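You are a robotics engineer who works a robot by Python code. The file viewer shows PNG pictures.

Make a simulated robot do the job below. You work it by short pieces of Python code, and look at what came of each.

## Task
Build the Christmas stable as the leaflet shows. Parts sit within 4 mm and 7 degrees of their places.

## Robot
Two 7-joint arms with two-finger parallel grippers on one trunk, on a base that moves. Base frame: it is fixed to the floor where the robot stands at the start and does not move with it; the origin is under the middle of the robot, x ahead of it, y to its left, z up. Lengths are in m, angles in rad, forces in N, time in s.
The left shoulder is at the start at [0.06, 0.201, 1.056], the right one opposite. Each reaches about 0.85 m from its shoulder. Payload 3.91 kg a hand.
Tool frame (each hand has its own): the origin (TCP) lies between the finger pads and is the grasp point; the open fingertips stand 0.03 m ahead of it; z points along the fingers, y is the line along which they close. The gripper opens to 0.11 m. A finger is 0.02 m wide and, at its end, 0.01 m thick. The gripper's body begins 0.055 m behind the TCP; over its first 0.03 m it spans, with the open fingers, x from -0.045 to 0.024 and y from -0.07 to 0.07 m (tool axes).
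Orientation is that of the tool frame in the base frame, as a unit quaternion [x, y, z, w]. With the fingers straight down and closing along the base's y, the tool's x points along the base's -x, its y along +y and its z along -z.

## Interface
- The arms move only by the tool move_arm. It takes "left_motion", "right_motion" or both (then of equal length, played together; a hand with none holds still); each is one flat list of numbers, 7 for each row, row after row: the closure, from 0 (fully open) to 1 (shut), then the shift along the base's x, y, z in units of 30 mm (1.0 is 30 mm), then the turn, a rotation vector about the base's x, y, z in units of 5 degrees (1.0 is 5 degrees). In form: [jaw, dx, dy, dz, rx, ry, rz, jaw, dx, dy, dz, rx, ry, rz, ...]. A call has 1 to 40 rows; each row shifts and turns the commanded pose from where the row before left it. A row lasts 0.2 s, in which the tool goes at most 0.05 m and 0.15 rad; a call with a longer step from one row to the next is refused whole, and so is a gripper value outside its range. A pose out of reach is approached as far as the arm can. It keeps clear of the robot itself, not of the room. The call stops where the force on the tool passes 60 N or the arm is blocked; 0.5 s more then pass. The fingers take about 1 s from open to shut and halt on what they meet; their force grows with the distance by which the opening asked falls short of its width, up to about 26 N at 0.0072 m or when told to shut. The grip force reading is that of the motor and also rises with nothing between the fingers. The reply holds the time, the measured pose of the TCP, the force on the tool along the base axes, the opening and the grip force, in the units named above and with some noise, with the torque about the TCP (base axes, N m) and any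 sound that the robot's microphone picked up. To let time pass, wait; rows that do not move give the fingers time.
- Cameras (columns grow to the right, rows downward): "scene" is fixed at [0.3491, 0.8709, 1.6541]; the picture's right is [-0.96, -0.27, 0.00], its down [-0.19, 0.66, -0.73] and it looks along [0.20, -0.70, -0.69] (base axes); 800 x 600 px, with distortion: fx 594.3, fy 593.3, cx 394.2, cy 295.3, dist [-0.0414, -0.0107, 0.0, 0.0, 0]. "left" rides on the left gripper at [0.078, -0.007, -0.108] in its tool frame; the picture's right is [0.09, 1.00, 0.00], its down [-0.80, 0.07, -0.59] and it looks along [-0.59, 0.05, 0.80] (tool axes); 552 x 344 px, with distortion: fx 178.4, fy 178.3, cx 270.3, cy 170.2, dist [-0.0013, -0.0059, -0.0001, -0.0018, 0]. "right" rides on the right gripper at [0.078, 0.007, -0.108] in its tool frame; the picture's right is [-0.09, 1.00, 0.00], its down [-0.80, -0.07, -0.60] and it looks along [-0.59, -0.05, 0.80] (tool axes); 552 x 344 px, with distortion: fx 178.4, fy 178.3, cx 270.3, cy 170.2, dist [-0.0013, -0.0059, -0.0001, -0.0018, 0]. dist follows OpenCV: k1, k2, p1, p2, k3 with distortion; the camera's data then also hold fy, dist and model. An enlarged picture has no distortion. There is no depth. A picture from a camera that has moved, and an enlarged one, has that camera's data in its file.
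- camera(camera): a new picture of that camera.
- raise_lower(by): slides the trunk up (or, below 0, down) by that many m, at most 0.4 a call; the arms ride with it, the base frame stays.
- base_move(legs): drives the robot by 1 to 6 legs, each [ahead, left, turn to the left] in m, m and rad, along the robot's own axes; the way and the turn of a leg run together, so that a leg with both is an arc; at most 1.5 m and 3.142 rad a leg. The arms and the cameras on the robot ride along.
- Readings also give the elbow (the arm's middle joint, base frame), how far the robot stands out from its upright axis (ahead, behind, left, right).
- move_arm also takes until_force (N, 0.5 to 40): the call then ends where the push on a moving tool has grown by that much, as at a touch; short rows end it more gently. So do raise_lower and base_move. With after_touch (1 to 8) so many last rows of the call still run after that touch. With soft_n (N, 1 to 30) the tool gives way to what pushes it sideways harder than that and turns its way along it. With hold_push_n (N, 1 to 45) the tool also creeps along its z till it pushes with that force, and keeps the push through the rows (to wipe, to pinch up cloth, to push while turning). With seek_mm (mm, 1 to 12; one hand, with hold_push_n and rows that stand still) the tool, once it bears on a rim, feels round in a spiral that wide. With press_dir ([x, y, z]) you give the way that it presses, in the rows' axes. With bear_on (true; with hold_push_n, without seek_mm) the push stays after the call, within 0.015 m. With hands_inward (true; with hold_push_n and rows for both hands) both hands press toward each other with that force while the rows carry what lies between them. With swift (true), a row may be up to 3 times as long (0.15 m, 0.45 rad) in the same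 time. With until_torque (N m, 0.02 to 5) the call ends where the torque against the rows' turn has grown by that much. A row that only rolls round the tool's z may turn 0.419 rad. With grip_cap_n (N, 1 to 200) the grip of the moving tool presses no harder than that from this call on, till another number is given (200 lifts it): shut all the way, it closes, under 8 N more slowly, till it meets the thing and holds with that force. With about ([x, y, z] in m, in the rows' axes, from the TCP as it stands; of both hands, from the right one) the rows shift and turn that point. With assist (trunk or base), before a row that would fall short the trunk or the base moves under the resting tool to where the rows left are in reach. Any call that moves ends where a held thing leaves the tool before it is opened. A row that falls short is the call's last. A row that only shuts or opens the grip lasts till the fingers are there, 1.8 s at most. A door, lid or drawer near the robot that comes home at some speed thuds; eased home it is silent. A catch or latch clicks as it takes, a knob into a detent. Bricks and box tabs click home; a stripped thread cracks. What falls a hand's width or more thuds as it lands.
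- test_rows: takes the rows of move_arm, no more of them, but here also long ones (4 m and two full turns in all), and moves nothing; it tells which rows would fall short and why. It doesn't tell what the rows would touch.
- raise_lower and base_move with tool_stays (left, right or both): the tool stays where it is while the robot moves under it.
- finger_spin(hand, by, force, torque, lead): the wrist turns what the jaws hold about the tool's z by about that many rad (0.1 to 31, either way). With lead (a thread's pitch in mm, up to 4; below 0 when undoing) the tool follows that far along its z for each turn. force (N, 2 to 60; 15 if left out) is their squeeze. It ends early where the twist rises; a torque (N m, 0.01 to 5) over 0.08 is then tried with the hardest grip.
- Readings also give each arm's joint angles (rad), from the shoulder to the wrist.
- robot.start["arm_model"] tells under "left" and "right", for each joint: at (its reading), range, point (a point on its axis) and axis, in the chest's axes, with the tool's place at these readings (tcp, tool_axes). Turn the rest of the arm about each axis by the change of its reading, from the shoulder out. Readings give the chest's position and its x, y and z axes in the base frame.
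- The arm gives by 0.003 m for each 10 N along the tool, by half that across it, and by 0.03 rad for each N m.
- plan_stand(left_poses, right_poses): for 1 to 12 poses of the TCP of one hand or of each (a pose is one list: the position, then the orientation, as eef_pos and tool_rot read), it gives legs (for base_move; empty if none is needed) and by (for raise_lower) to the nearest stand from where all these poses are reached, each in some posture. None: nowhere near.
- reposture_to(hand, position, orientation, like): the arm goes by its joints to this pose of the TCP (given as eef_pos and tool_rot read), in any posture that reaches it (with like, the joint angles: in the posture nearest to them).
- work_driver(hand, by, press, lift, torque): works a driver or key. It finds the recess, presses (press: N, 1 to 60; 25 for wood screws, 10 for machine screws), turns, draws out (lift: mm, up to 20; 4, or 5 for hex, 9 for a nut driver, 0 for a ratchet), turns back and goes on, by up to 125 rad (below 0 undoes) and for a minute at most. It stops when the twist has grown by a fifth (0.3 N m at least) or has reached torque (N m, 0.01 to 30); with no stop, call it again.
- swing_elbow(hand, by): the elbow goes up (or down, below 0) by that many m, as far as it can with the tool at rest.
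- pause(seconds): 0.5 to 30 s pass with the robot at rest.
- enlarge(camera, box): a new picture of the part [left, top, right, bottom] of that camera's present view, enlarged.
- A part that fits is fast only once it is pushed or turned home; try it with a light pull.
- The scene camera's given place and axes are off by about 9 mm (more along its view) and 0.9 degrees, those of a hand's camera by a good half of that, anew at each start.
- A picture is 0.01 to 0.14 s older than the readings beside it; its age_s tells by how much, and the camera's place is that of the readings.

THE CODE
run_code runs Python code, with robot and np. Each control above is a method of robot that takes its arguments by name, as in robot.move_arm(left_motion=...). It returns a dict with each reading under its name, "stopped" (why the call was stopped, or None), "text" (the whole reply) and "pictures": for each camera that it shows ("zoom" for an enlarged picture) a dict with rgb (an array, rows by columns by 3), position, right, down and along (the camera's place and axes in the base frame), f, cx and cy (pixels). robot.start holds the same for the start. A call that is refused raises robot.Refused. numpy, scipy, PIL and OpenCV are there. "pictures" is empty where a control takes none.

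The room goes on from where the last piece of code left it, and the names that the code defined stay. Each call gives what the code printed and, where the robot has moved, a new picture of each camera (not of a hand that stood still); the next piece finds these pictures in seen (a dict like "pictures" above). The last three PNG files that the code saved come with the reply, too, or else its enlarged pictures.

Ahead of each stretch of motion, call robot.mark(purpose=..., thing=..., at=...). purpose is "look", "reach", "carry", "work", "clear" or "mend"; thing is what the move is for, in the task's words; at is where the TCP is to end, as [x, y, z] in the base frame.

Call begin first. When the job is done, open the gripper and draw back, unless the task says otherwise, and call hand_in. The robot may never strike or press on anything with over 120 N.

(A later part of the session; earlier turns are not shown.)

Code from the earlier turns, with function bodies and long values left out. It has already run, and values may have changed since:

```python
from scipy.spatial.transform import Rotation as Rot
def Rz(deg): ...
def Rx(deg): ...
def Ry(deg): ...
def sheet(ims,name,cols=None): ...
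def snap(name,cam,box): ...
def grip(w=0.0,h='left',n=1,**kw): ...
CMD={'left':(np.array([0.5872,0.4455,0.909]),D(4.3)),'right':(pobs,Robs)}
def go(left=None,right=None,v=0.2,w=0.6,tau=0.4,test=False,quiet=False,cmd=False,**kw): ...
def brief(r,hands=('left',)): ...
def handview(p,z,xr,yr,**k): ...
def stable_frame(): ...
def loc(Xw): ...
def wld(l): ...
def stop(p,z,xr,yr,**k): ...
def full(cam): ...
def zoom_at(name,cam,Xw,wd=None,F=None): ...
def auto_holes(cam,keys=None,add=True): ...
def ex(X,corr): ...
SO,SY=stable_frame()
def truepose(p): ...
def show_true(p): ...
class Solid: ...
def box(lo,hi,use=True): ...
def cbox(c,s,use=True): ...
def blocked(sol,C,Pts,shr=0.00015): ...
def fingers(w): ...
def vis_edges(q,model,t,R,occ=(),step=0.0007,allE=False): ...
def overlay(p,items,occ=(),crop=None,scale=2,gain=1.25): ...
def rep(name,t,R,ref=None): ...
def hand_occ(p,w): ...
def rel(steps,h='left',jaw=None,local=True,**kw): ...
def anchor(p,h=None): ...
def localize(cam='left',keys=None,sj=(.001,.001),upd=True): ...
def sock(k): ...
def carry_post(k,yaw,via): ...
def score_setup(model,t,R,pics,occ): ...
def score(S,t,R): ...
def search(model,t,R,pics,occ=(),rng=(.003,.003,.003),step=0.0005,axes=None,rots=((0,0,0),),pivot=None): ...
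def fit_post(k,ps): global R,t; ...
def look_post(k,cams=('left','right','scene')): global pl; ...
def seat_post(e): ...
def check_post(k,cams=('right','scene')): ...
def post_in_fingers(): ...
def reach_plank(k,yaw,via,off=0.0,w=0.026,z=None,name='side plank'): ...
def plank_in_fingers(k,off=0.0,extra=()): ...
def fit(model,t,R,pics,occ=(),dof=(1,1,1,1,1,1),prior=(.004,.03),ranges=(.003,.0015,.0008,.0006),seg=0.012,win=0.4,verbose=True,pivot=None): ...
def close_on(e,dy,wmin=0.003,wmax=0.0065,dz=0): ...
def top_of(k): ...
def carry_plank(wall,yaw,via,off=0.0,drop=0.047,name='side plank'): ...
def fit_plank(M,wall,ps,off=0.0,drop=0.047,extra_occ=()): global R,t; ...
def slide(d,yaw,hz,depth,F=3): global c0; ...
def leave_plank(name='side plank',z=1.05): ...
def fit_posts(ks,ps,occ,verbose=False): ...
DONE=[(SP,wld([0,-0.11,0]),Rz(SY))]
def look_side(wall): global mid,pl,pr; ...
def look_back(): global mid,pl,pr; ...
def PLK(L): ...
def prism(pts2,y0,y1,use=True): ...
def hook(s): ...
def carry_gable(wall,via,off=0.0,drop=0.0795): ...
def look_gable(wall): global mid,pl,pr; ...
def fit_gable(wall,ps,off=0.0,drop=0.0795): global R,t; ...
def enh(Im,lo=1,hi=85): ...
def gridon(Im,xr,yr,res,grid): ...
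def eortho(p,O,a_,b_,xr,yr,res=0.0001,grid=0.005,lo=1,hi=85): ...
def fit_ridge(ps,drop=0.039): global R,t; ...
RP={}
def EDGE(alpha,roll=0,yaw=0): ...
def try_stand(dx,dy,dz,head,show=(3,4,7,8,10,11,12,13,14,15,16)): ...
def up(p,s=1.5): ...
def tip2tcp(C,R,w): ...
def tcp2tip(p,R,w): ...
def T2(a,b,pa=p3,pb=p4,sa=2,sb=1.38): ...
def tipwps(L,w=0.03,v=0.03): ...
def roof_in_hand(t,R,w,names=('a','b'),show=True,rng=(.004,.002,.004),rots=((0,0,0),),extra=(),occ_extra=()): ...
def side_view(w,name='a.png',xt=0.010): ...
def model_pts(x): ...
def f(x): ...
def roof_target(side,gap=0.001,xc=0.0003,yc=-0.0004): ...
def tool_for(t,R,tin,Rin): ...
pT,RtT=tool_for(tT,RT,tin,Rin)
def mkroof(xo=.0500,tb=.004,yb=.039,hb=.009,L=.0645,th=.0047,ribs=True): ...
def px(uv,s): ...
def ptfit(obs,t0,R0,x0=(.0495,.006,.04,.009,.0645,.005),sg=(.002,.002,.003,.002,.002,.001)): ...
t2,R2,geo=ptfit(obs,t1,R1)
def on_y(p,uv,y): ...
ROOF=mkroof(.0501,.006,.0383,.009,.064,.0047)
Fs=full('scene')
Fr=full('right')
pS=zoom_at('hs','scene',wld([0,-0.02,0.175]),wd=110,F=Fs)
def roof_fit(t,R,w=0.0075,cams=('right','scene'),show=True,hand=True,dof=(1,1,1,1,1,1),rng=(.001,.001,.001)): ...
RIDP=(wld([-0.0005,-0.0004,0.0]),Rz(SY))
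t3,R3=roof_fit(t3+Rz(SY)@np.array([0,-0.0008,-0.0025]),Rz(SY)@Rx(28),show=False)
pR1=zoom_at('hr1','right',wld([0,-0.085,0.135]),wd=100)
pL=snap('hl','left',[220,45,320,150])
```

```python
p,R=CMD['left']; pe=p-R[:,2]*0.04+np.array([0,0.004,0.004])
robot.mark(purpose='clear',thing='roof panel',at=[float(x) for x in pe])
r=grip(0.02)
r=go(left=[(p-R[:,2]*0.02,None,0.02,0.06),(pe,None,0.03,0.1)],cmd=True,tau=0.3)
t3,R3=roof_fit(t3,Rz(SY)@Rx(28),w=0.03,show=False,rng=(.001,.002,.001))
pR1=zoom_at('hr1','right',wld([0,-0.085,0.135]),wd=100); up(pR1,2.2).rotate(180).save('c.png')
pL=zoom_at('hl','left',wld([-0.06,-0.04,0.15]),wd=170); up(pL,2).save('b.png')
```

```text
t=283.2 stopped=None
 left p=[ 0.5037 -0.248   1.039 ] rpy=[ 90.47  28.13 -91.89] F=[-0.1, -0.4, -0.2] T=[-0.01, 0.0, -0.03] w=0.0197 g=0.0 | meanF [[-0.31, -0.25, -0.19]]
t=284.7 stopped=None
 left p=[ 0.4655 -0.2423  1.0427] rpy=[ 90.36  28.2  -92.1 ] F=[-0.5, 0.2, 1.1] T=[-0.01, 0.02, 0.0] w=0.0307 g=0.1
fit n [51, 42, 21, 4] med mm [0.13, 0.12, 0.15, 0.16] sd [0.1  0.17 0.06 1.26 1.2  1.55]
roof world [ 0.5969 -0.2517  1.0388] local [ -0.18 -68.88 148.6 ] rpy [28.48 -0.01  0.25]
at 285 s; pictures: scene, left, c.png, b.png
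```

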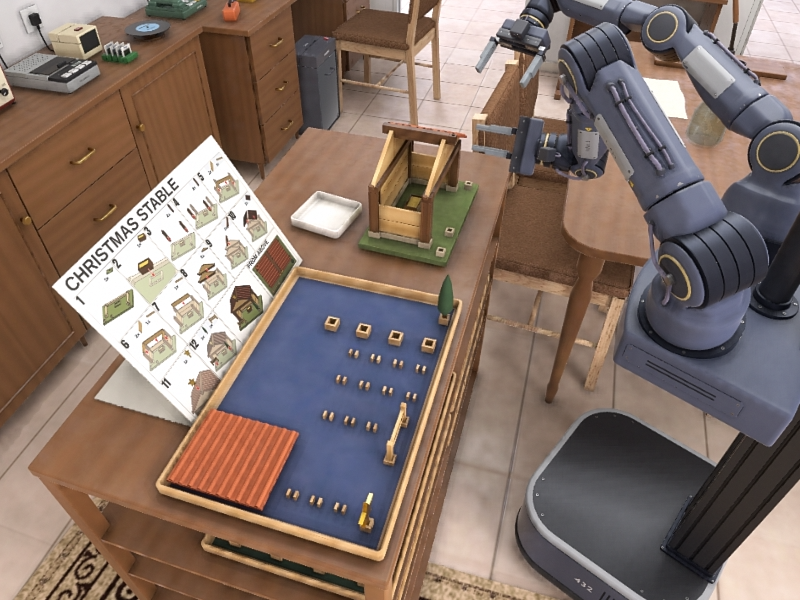

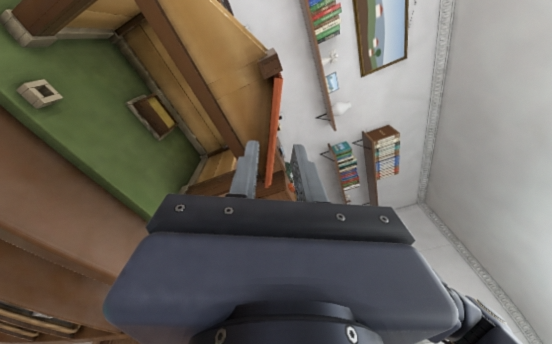

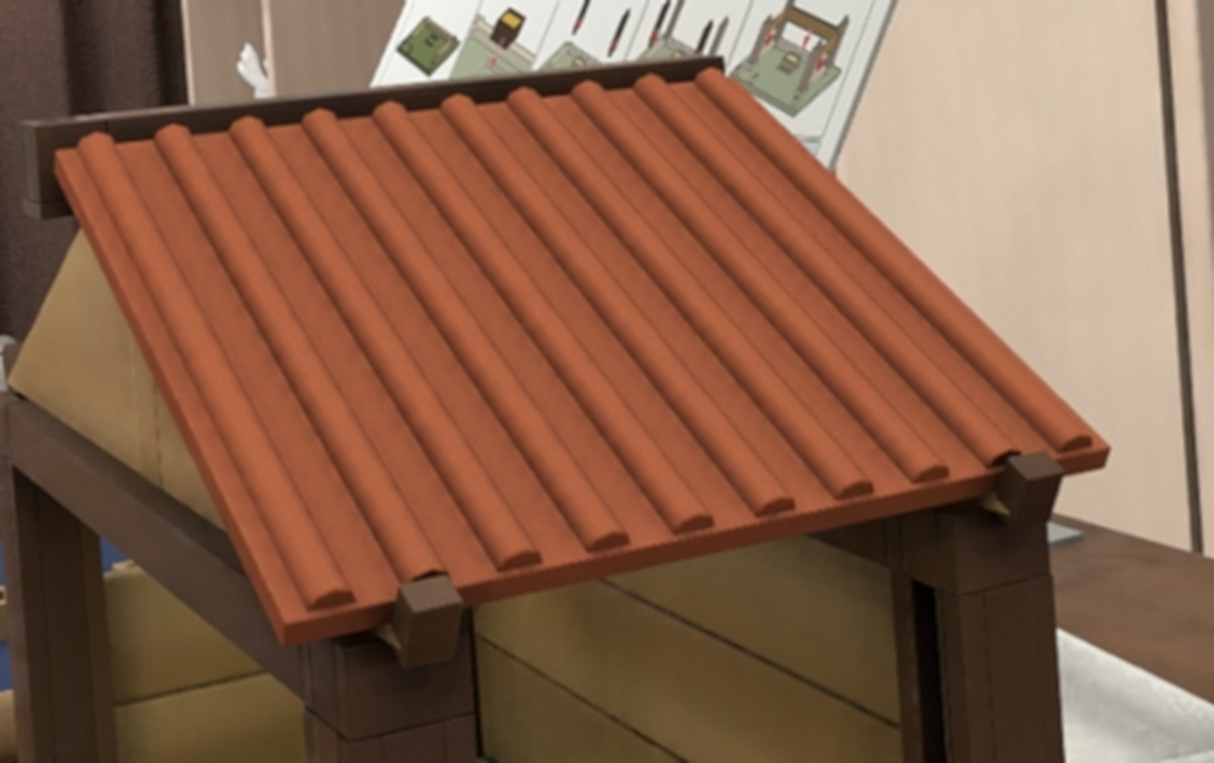

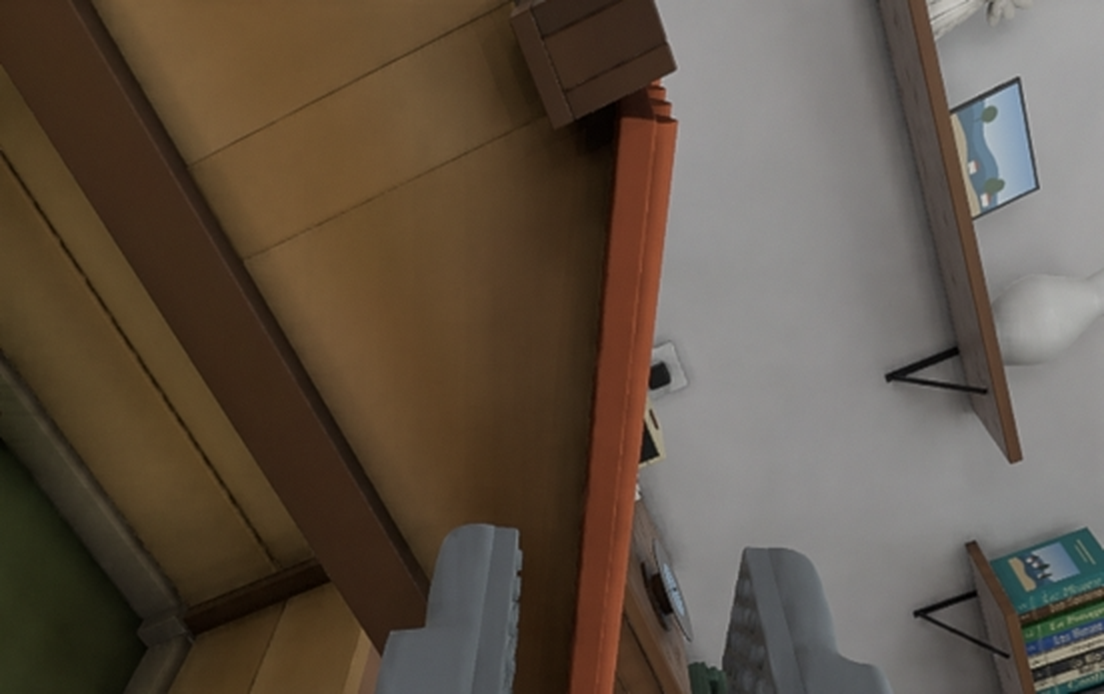

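```python
RF={'R':(t3,R3)}; DONE.append((ROOF,t3,R3))
pa_=localize('left')
if pa_ is not None: anchor(pa_,'left')
R46=EDGE(46); ph=tip2tcp((0.6125,0.480,0.882),R46,0.03); print(ph)
wp=[((0.475,-0.06,1.09),EDGE(14,12,-1),0.03),((0.51,0.2,1.09),EDGE(32),0.03),(ph+[-0.025,-0.01,0.07],R46,0.03),(ph,R46,0.03,0.1)]
go(left=wp,cmd=True,test=True,v=0.22)
```

```text
f2 [-3.84  0.01] [8.8 8.9] 0.94; 
left jit [-0.   -0.48 -0.12  2.3  -0.32  1.59] res 0.1
[0.6038 0.48   0.9126]
23 every row is in reach
at 285 s; pictures: scene, 971_zoom.png, 972_zoom.png, 973_zoom.png
```

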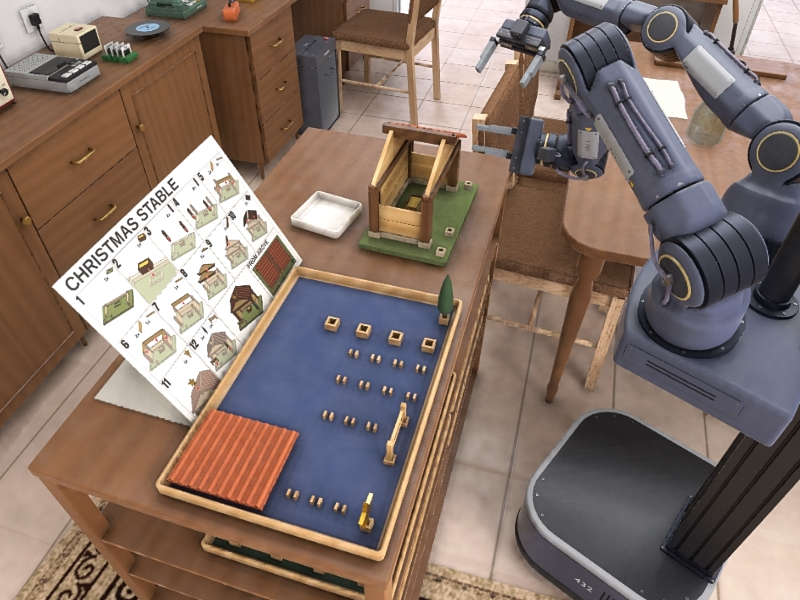

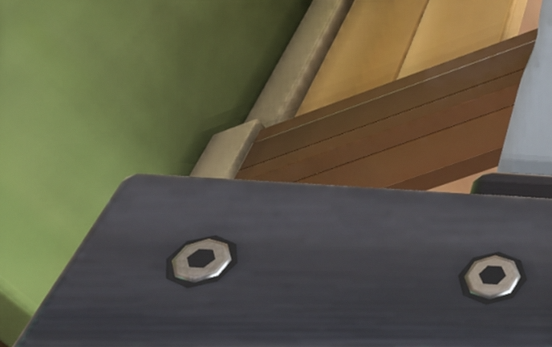

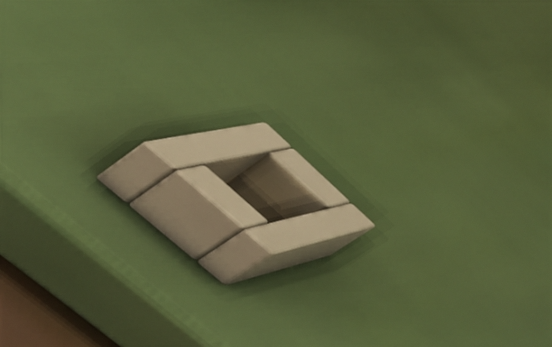

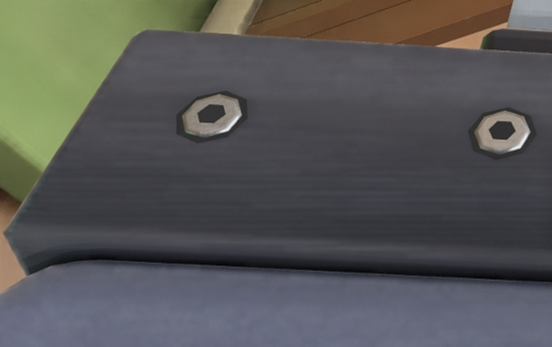

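```python
robot.mark(purpose='reach',thing='roof panel',at=[float(x) for x in ph])
r=go(left=wp,cmd=True,v=0.22)
print(r['left_joint angles'])
Fl=full('left'); Fs=full('scene')
p3=zoom_at('r2_l2','left',(0.612,0.54,0.875),wd=110,F=Fl); p4=zoom_at('r2_s2','scene',(0.612,0.52,0.875),wd=100,F=Fs)
up(p3,2).save('a.png'); up(p4,1.38).save('b.png')
p1=zoom_at('r2_l','left',(0.618,0.48,0.877),wd=150,F=Fl); up(p1,2).save('c.png')
```

```text
t=290.2 stopped=None
 left p=[0.6026 0.4787 0.909 ] rpy=[ 43.95  -0.26 -90.02] F=[0.3, -0.3, 0.3] T=[-0.03, 0.01, 0.03] w=0.0307 g=0.1
[1.199, 0.724, 0.068, 1.41, -1.876, -0.37, -0.367]
at 290 s; pictures: scene, left, a.png, b.png, c.png
```

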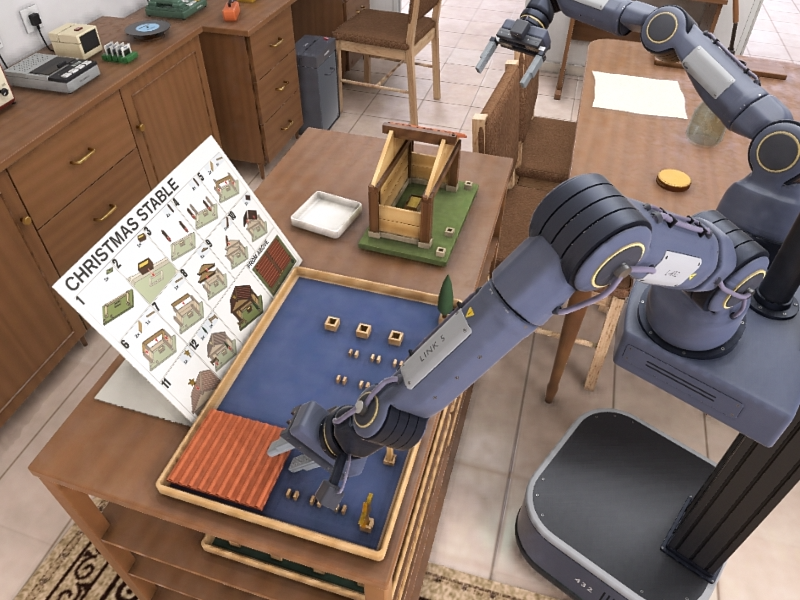

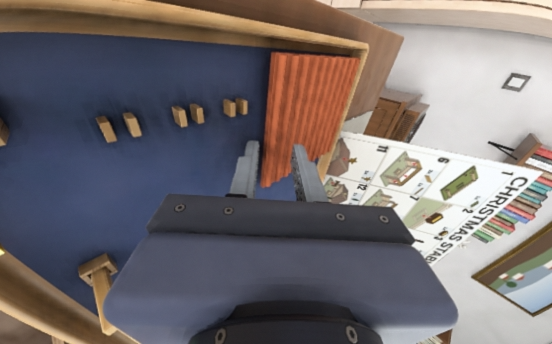

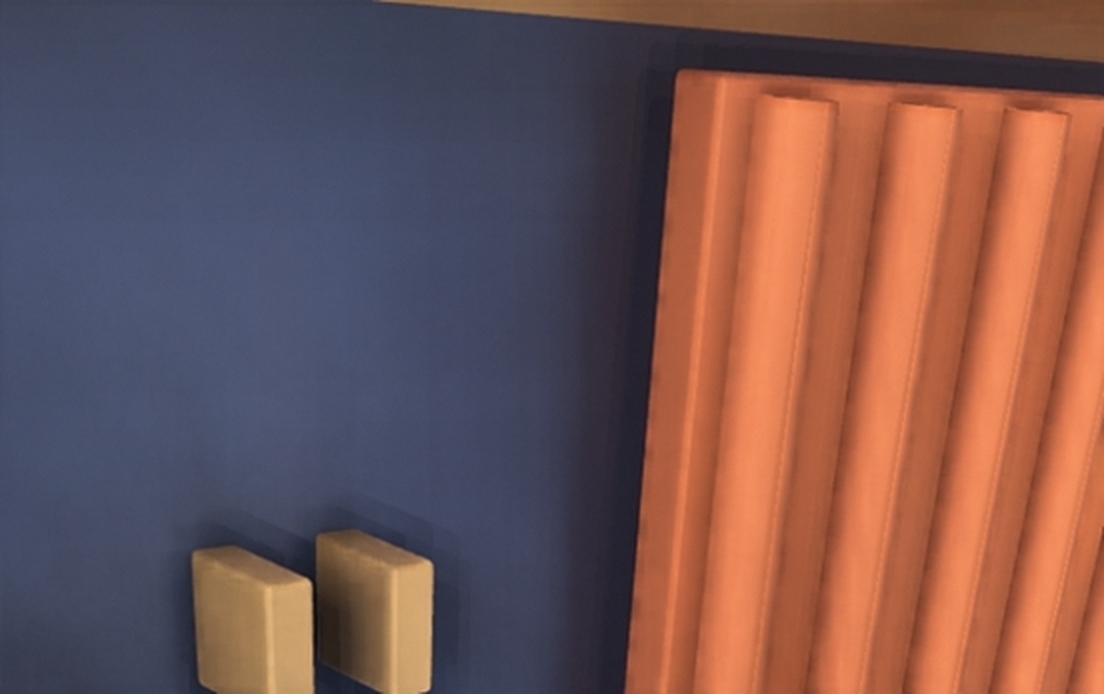

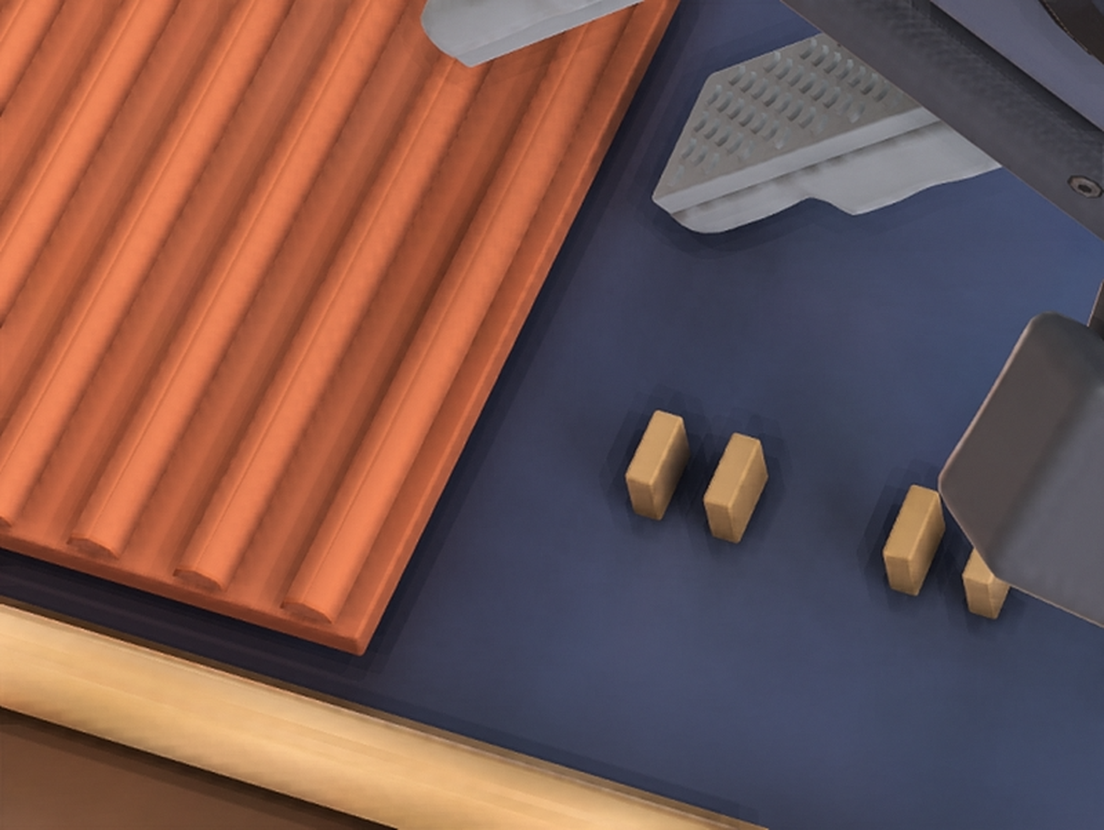

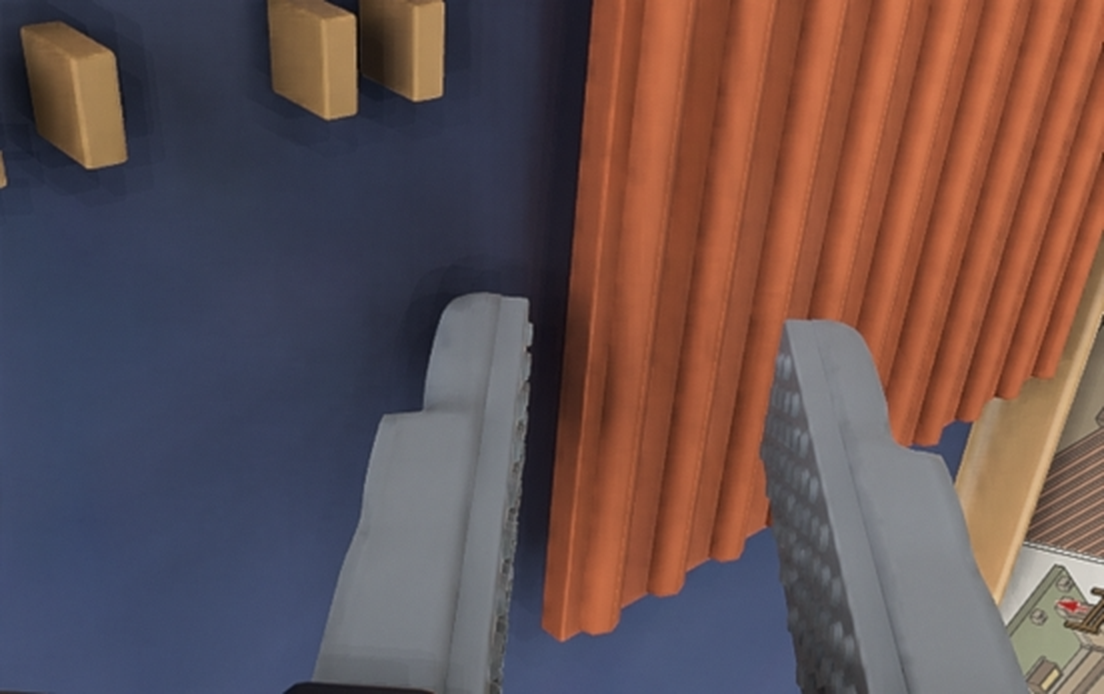

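```python
p7=zoom_at('r2_l3','left',(0.76,0.53,0.878),wd=110,F=Fl)
t0,R0=RP['R2']; occ=[hand_occ(p1,0.0307)]
t4,R4=search(ROOF,t0,np.eye(3),[p1,p3,p7],occ,rng=(.004,.003,.004),step=0.001)
t4,R4=fit(ROOF,t4,R4,[p1,p3,p7],occ,prior=(.004,.004,.004,.003,.003,.02)); print(t4,Rot.from_matrix(R4).as_euler('xyz',degrees=True))
tp,Rt=truepose(p1); C=tcp2tip(tp,Rt,0.0307); E=t4+R4@np.array([-.075,C[1]-t4[1],-.0047]); print('tip-edge',((C-E)*1000).round(1),'y off',C[1]-t4[1],E)
print('roof bot',T2((678,69),(362,656),p3,p4)); print('tip',T2((527,298),(653,201),p1,p4)); print('peg',T2((316,535),(660,519),p3,p4))
sheet([overlay(p,[(ROOF,t4,R4)],occ,scale=1.5) for p in (p1,p3,p7)],'fit.png',2)
```

```text
fit n [21, 17, 23] med mm [0.04, 0.1, 0.06] sd [0.22 0.06 0.21 2.07 2.23 1.15]
[0.6951 0.4939 0.8821] [-0.0091  0.0218 -0.3477]
tip-edge [-7.9 -0.5  2.1] y off -0.013676497052047099 [0.62   0.4807 0.8774]
roof bot (array([620.8, 558.3, 877.2]), array([0.1, 0.1]))
tip (array([610.3, 490.8, 880.2]), array([0., 0.]))
peg (array([595. , 526.8, 868.3]), array([0., 0.]))
at 290 s; pictures: fit.png
```

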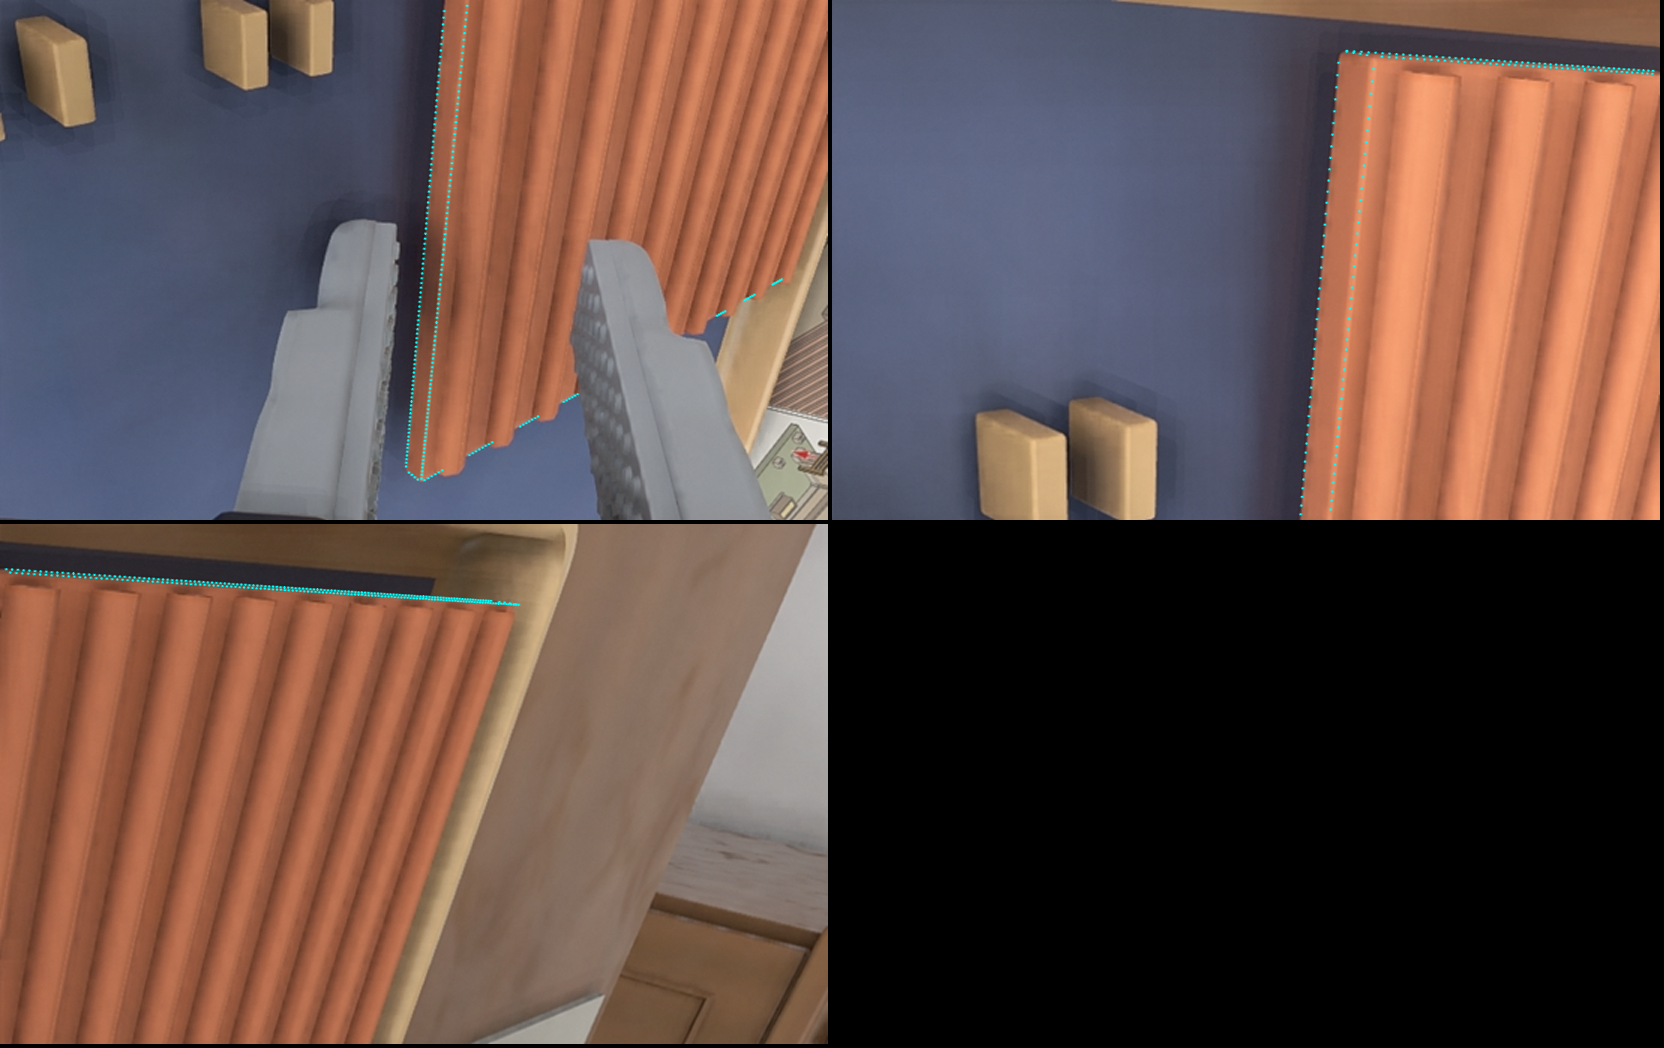

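```python
E0=tcp2tip(*CMD['left'],0.03)-np.array([-0.0095,0,0.0026])
w1=tipwps([(-4.5,-2.4,46),(2.6,-2.4,45),(4.6,3.6,40),(8.3,13.5,34)],v=0.016)+tipwps([(14.5,25,30),(20.8,39,27)],v=0.024)
robot.mark(purpose='reach',thing='roof panel',at=[float(x) for x in w1[-1][0]])
r=go(left=w1,cmd=True,w=0.22,tau=0.2,until_force=6)
ps=side_view(0.03); up(ps,1.2).save('b.png')
```

```text
t=293.8 stopped=None
 left p=[0.6219 0.4793 0.9437] rpy=[ 62.46   0.08 -89.67] F=[-2.1, 0.5, -0.4] T=[0.03, 0.07, -0.02] w=0.0308 g=0.4
at 294 s; pictures: scene, left, a.png, b.png
```

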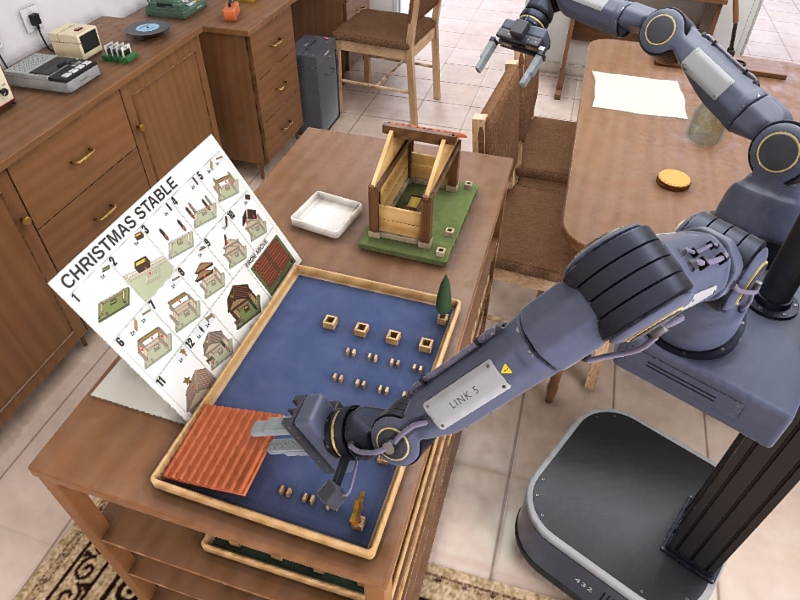

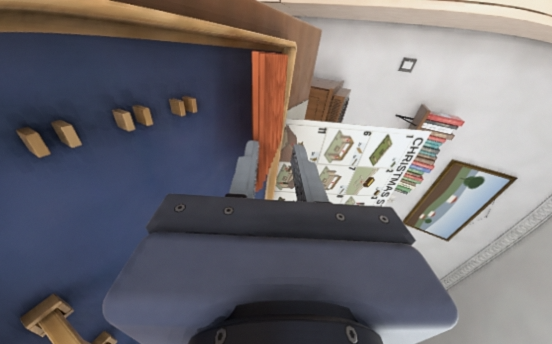

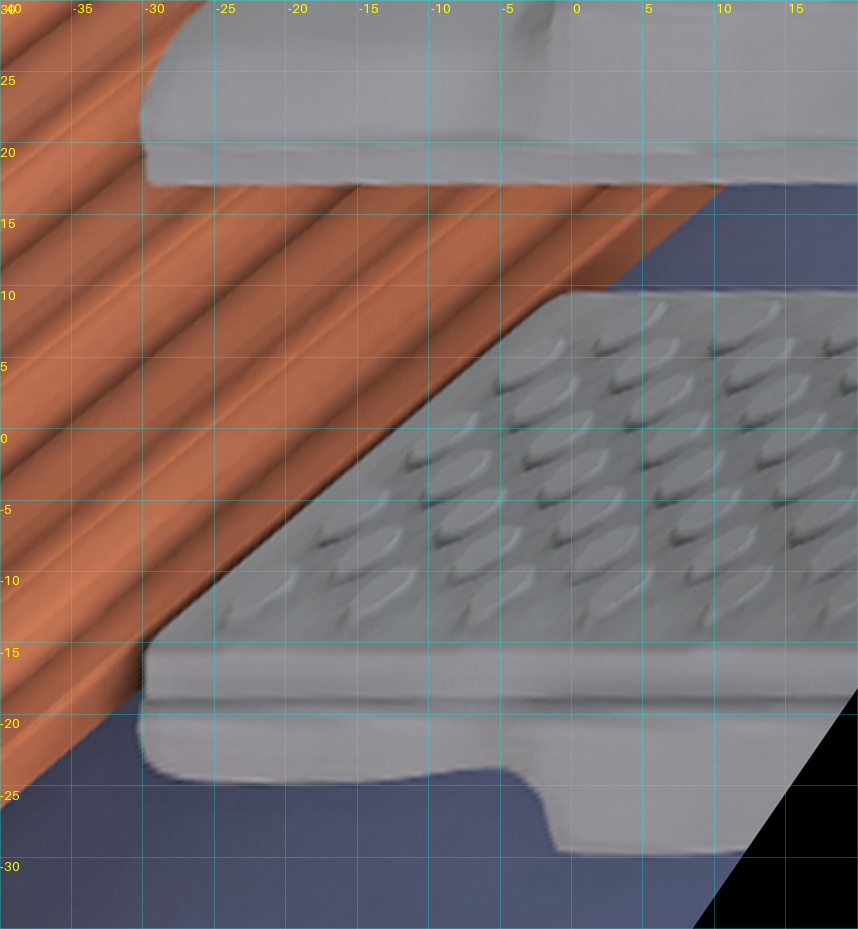

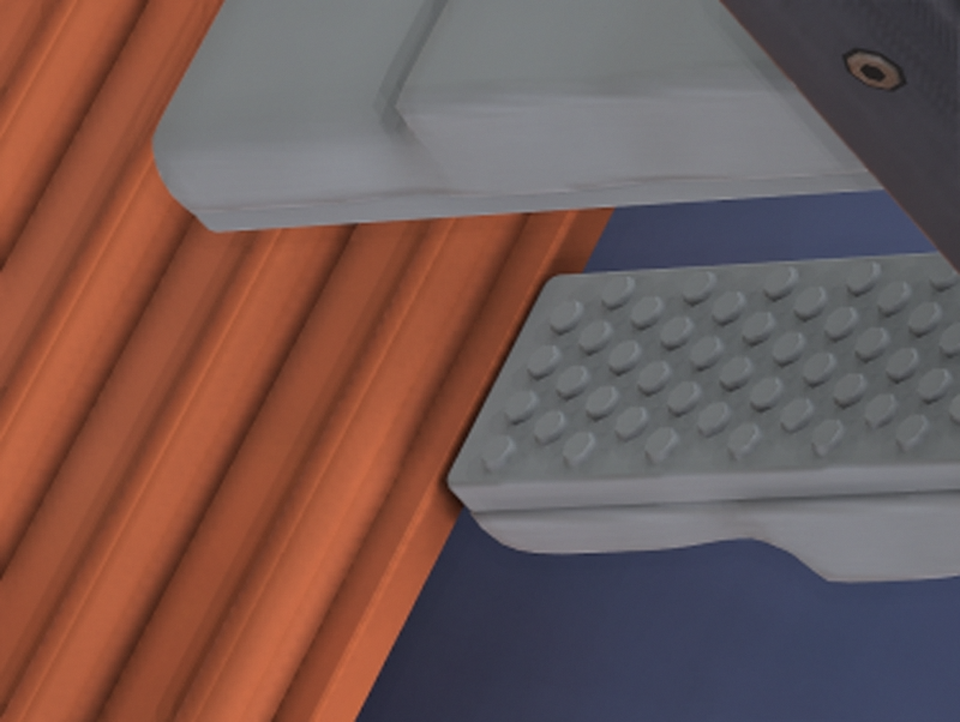

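```python
Fl=full('left'); Fs=full('scene'); tp,Rt=truepose(Fl); C=tcp2tip(tp,Rt,0.0307); print('tip',C)
th=15; Rr=Rz(1.0)@Ry(th); t0=C+np.array([0.001,0.012,-0.001])+Rr@np.array([0.075,0,0])
pl=[zoom_at('rl%d'%i,'left',t0+Rr@np.array(c),wd=120,F=Fl) for i,c in enumerate(((-0.06,0.05,0),(-0.06,-0.03,0)))]
ps=zoom_at('rs','scene',t0,wd=190,F=Fs); occ=[hand_occ(pl[0],0.0307)]
t4,R4=search(ROOF,t0,Rr,pl+[ps],occ,rng=(.003,.004,.003),step=0.001,rots=[(0,a_,b_) for a_ in (-2,-1,0,1,2) for b_ in (-1.5,0,1.5)],pivot=C)
t4,R4=fit(ROOF,t4,R4,pl+[ps],occ); print(t4,Rot.from_matrix(R4).as_euler('xyz',degrees=True))
E=t4+R4@np.array([-.075,C[1]-t4[1],-.0047]); print('tip-edge',((C-E)*1000).round(1),E,'far',t4+R4@np.array([.075,.064,-.0047]),t4+R4@np.array([.075,-.064,-.0047]))
sheet([overlay(p,[(ROOF,t4,R4)],occ,scale=1.5) for p in pl+[ps]],'fit.png',2)
pw=zoom_at('tray','scene',(0.62,0.36,0.88),wd=440,F=Fs); up(pw,1.5).save('a.png')
```

```text
tip [0.6383 0.4796 0.9155]
fit n [26, 9, 47] med mm [0.23, 0.17, 0.42] sd [0.21 0.12 0.24 3.19 2.02 2.06]
[0.7157 0.4913 0.8923] [-2.549  14.2642 -0.1653]
tip-edge [-3.7 -0.   8.8] [0.6419 0.4796 0.9067] far [0.7867 0.5549 0.8665] [0.7877 0.427  0.872 ]
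at 294 s; pictures: fit.png, a.png
```

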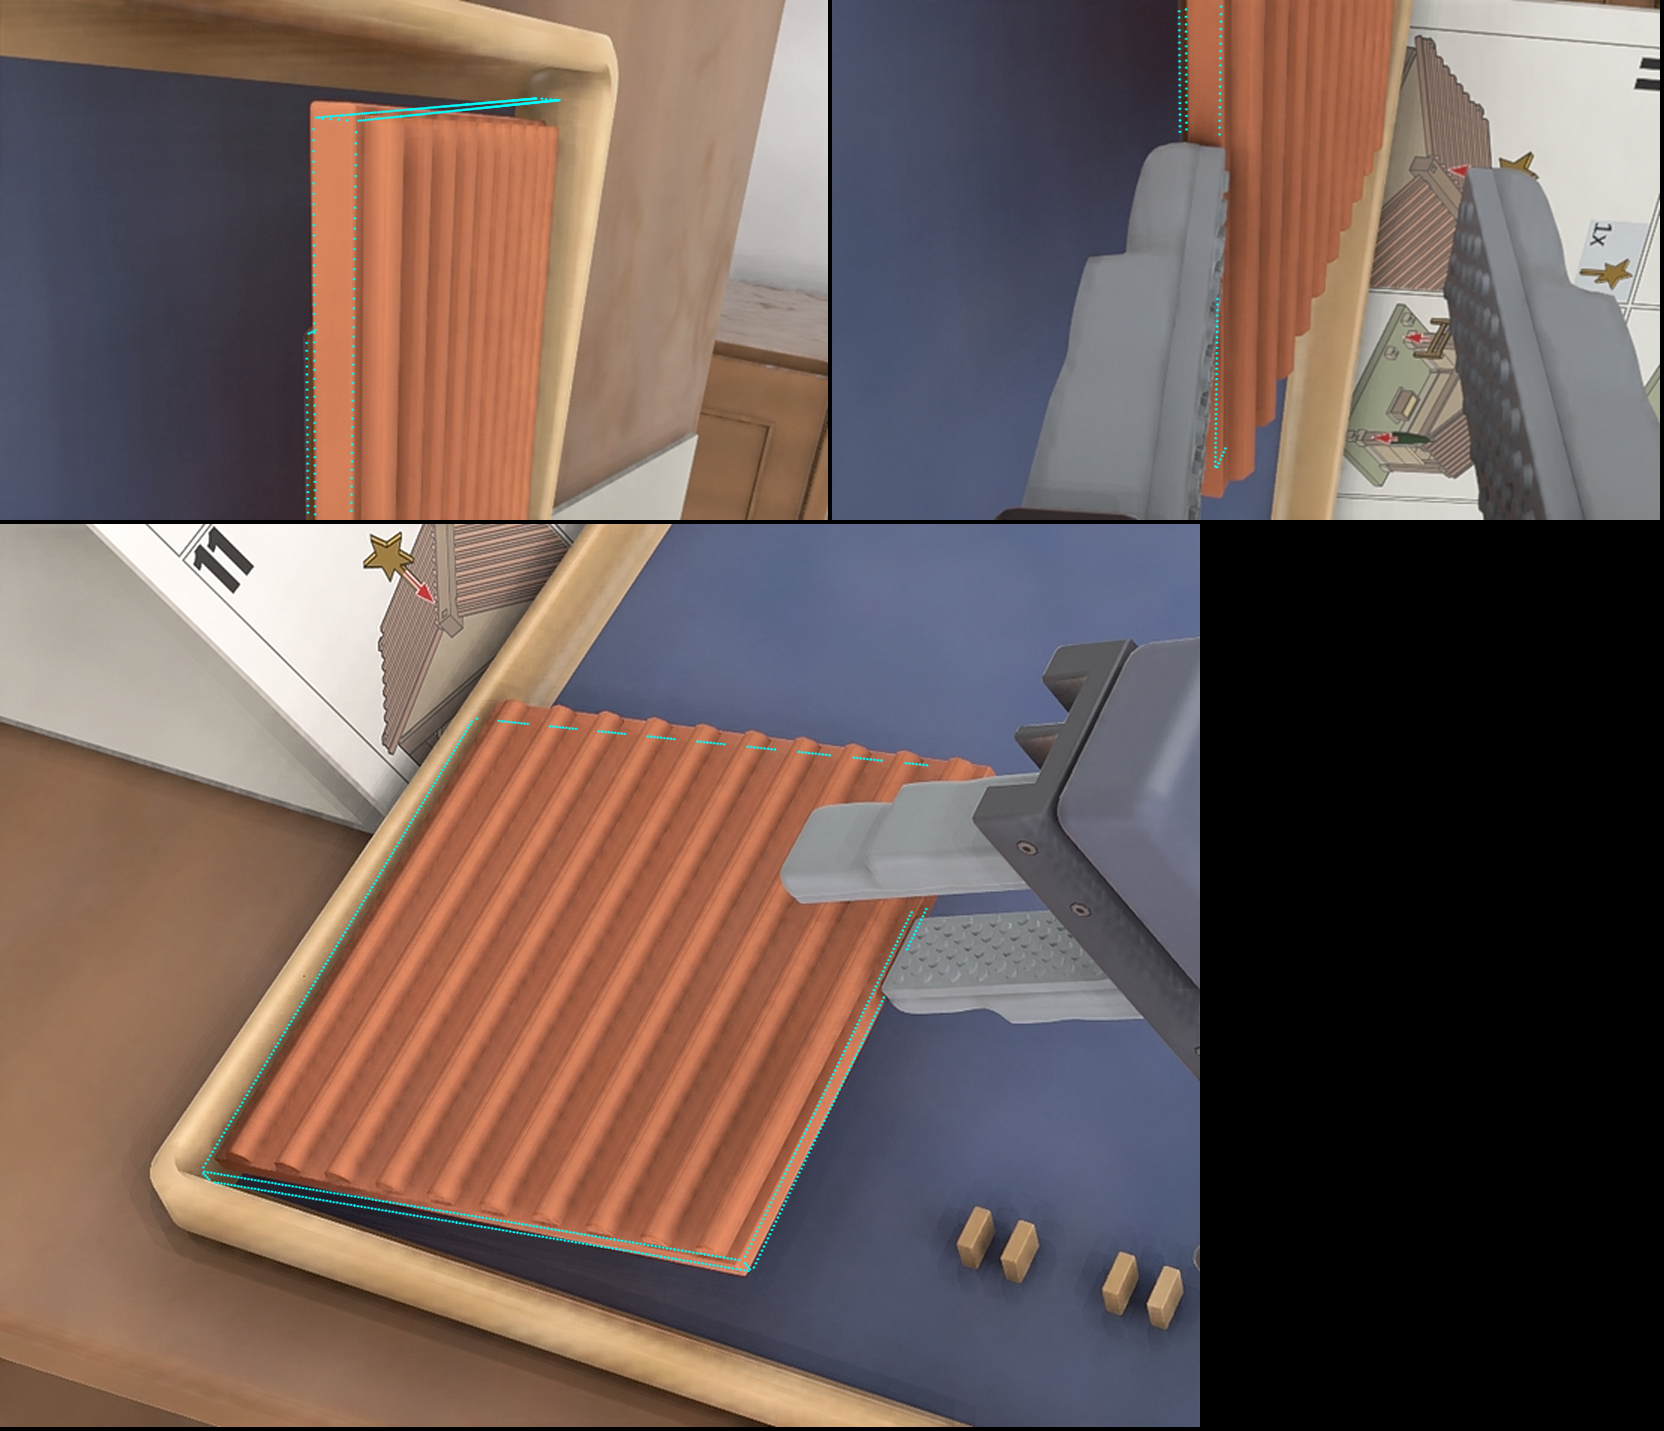

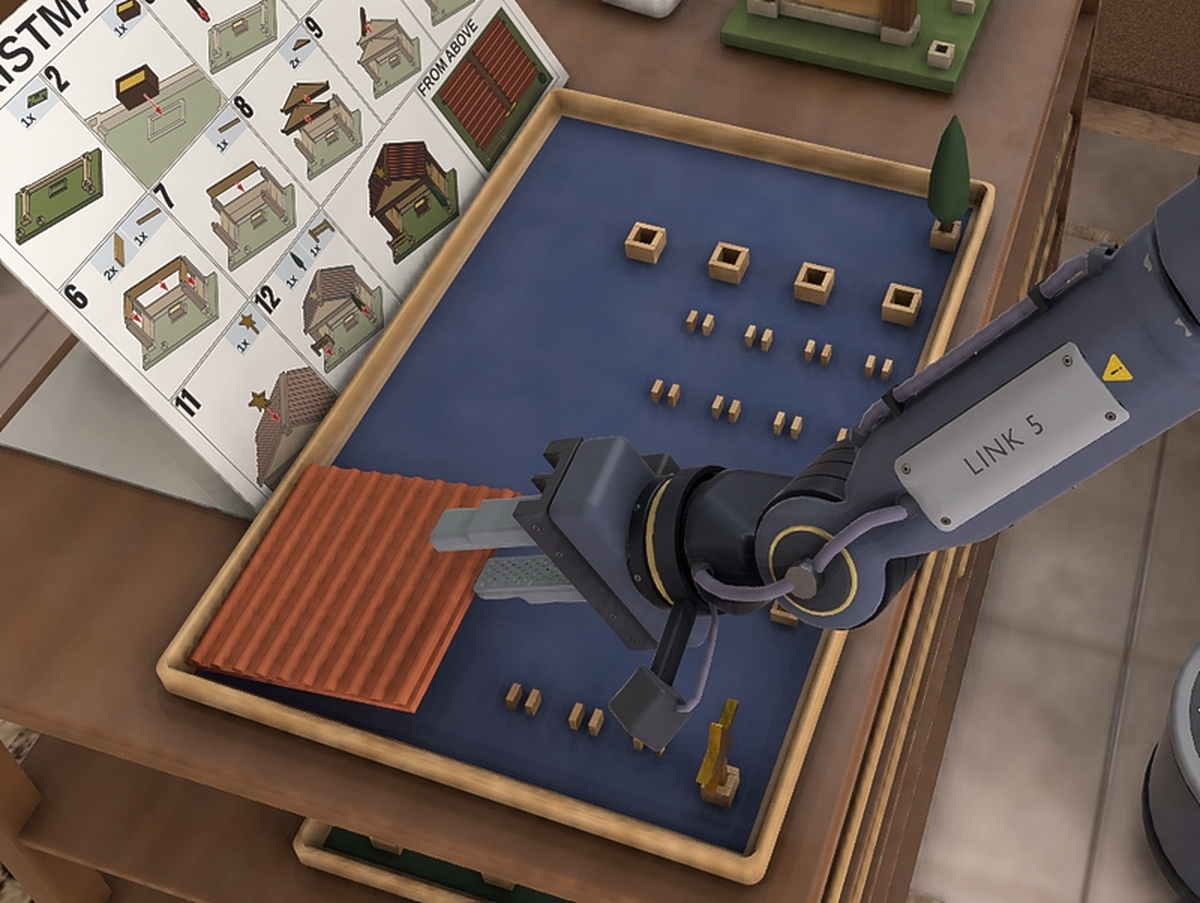

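```python
E0=tcp2tip(*CMD['left'],0.03)
w1=tipwps([(-2.0,-10,29),(-3.3,-21,33),(-3.7,-33,38)],v=0.022)+tipwps([(-10,-33.5,44),(-11,-34,56)],v=0.02)
robot.mark(purpose='mend',thing='roof panel',at=[float(x) for x in w1[-1][0]])
r=go(left=w1,cmd=True,w=0.3,tau=0.2,until_force=6)
Fl=full('left'); Fs=full('scene'); tp,Rt=truepose(Fl); C=tcp2tip(tp,Rt,0.0307); print('tip',C)
p3=zoom_at('r2_l2','left',(0.625,0.54,0.875),wd=110,F=Fl); p4=zoom_at('r2_s2','scene',(0.625,0.52,0.875),wd=100,F=Fs); p1=zoom_at('r2_l','left',(0.63,0.48,0.877),wd=150,F=Fl)
p7=zoom_at('r2_l3','left',(0.75,0.53,0.878),wd=110,F=Fl)
up(p3,2).save('a.png'); up(p4,1.38).save('b.png'); up(p1,2).save('c.png')
```

```text
t=297.8 stopped=None
 left p=[0.6284 0.4797 0.9135] rpy=[ 33.77   0.19 -89.77] F=[-0.1, 0.7, -0.2] T=[-0.01, 0.01, -0.03] w=0.0304 g=0.0
tip [0.6311 0.4813 0.8816]
at 298 s; pictures: scene, left, a.png, b.png, c.png
```

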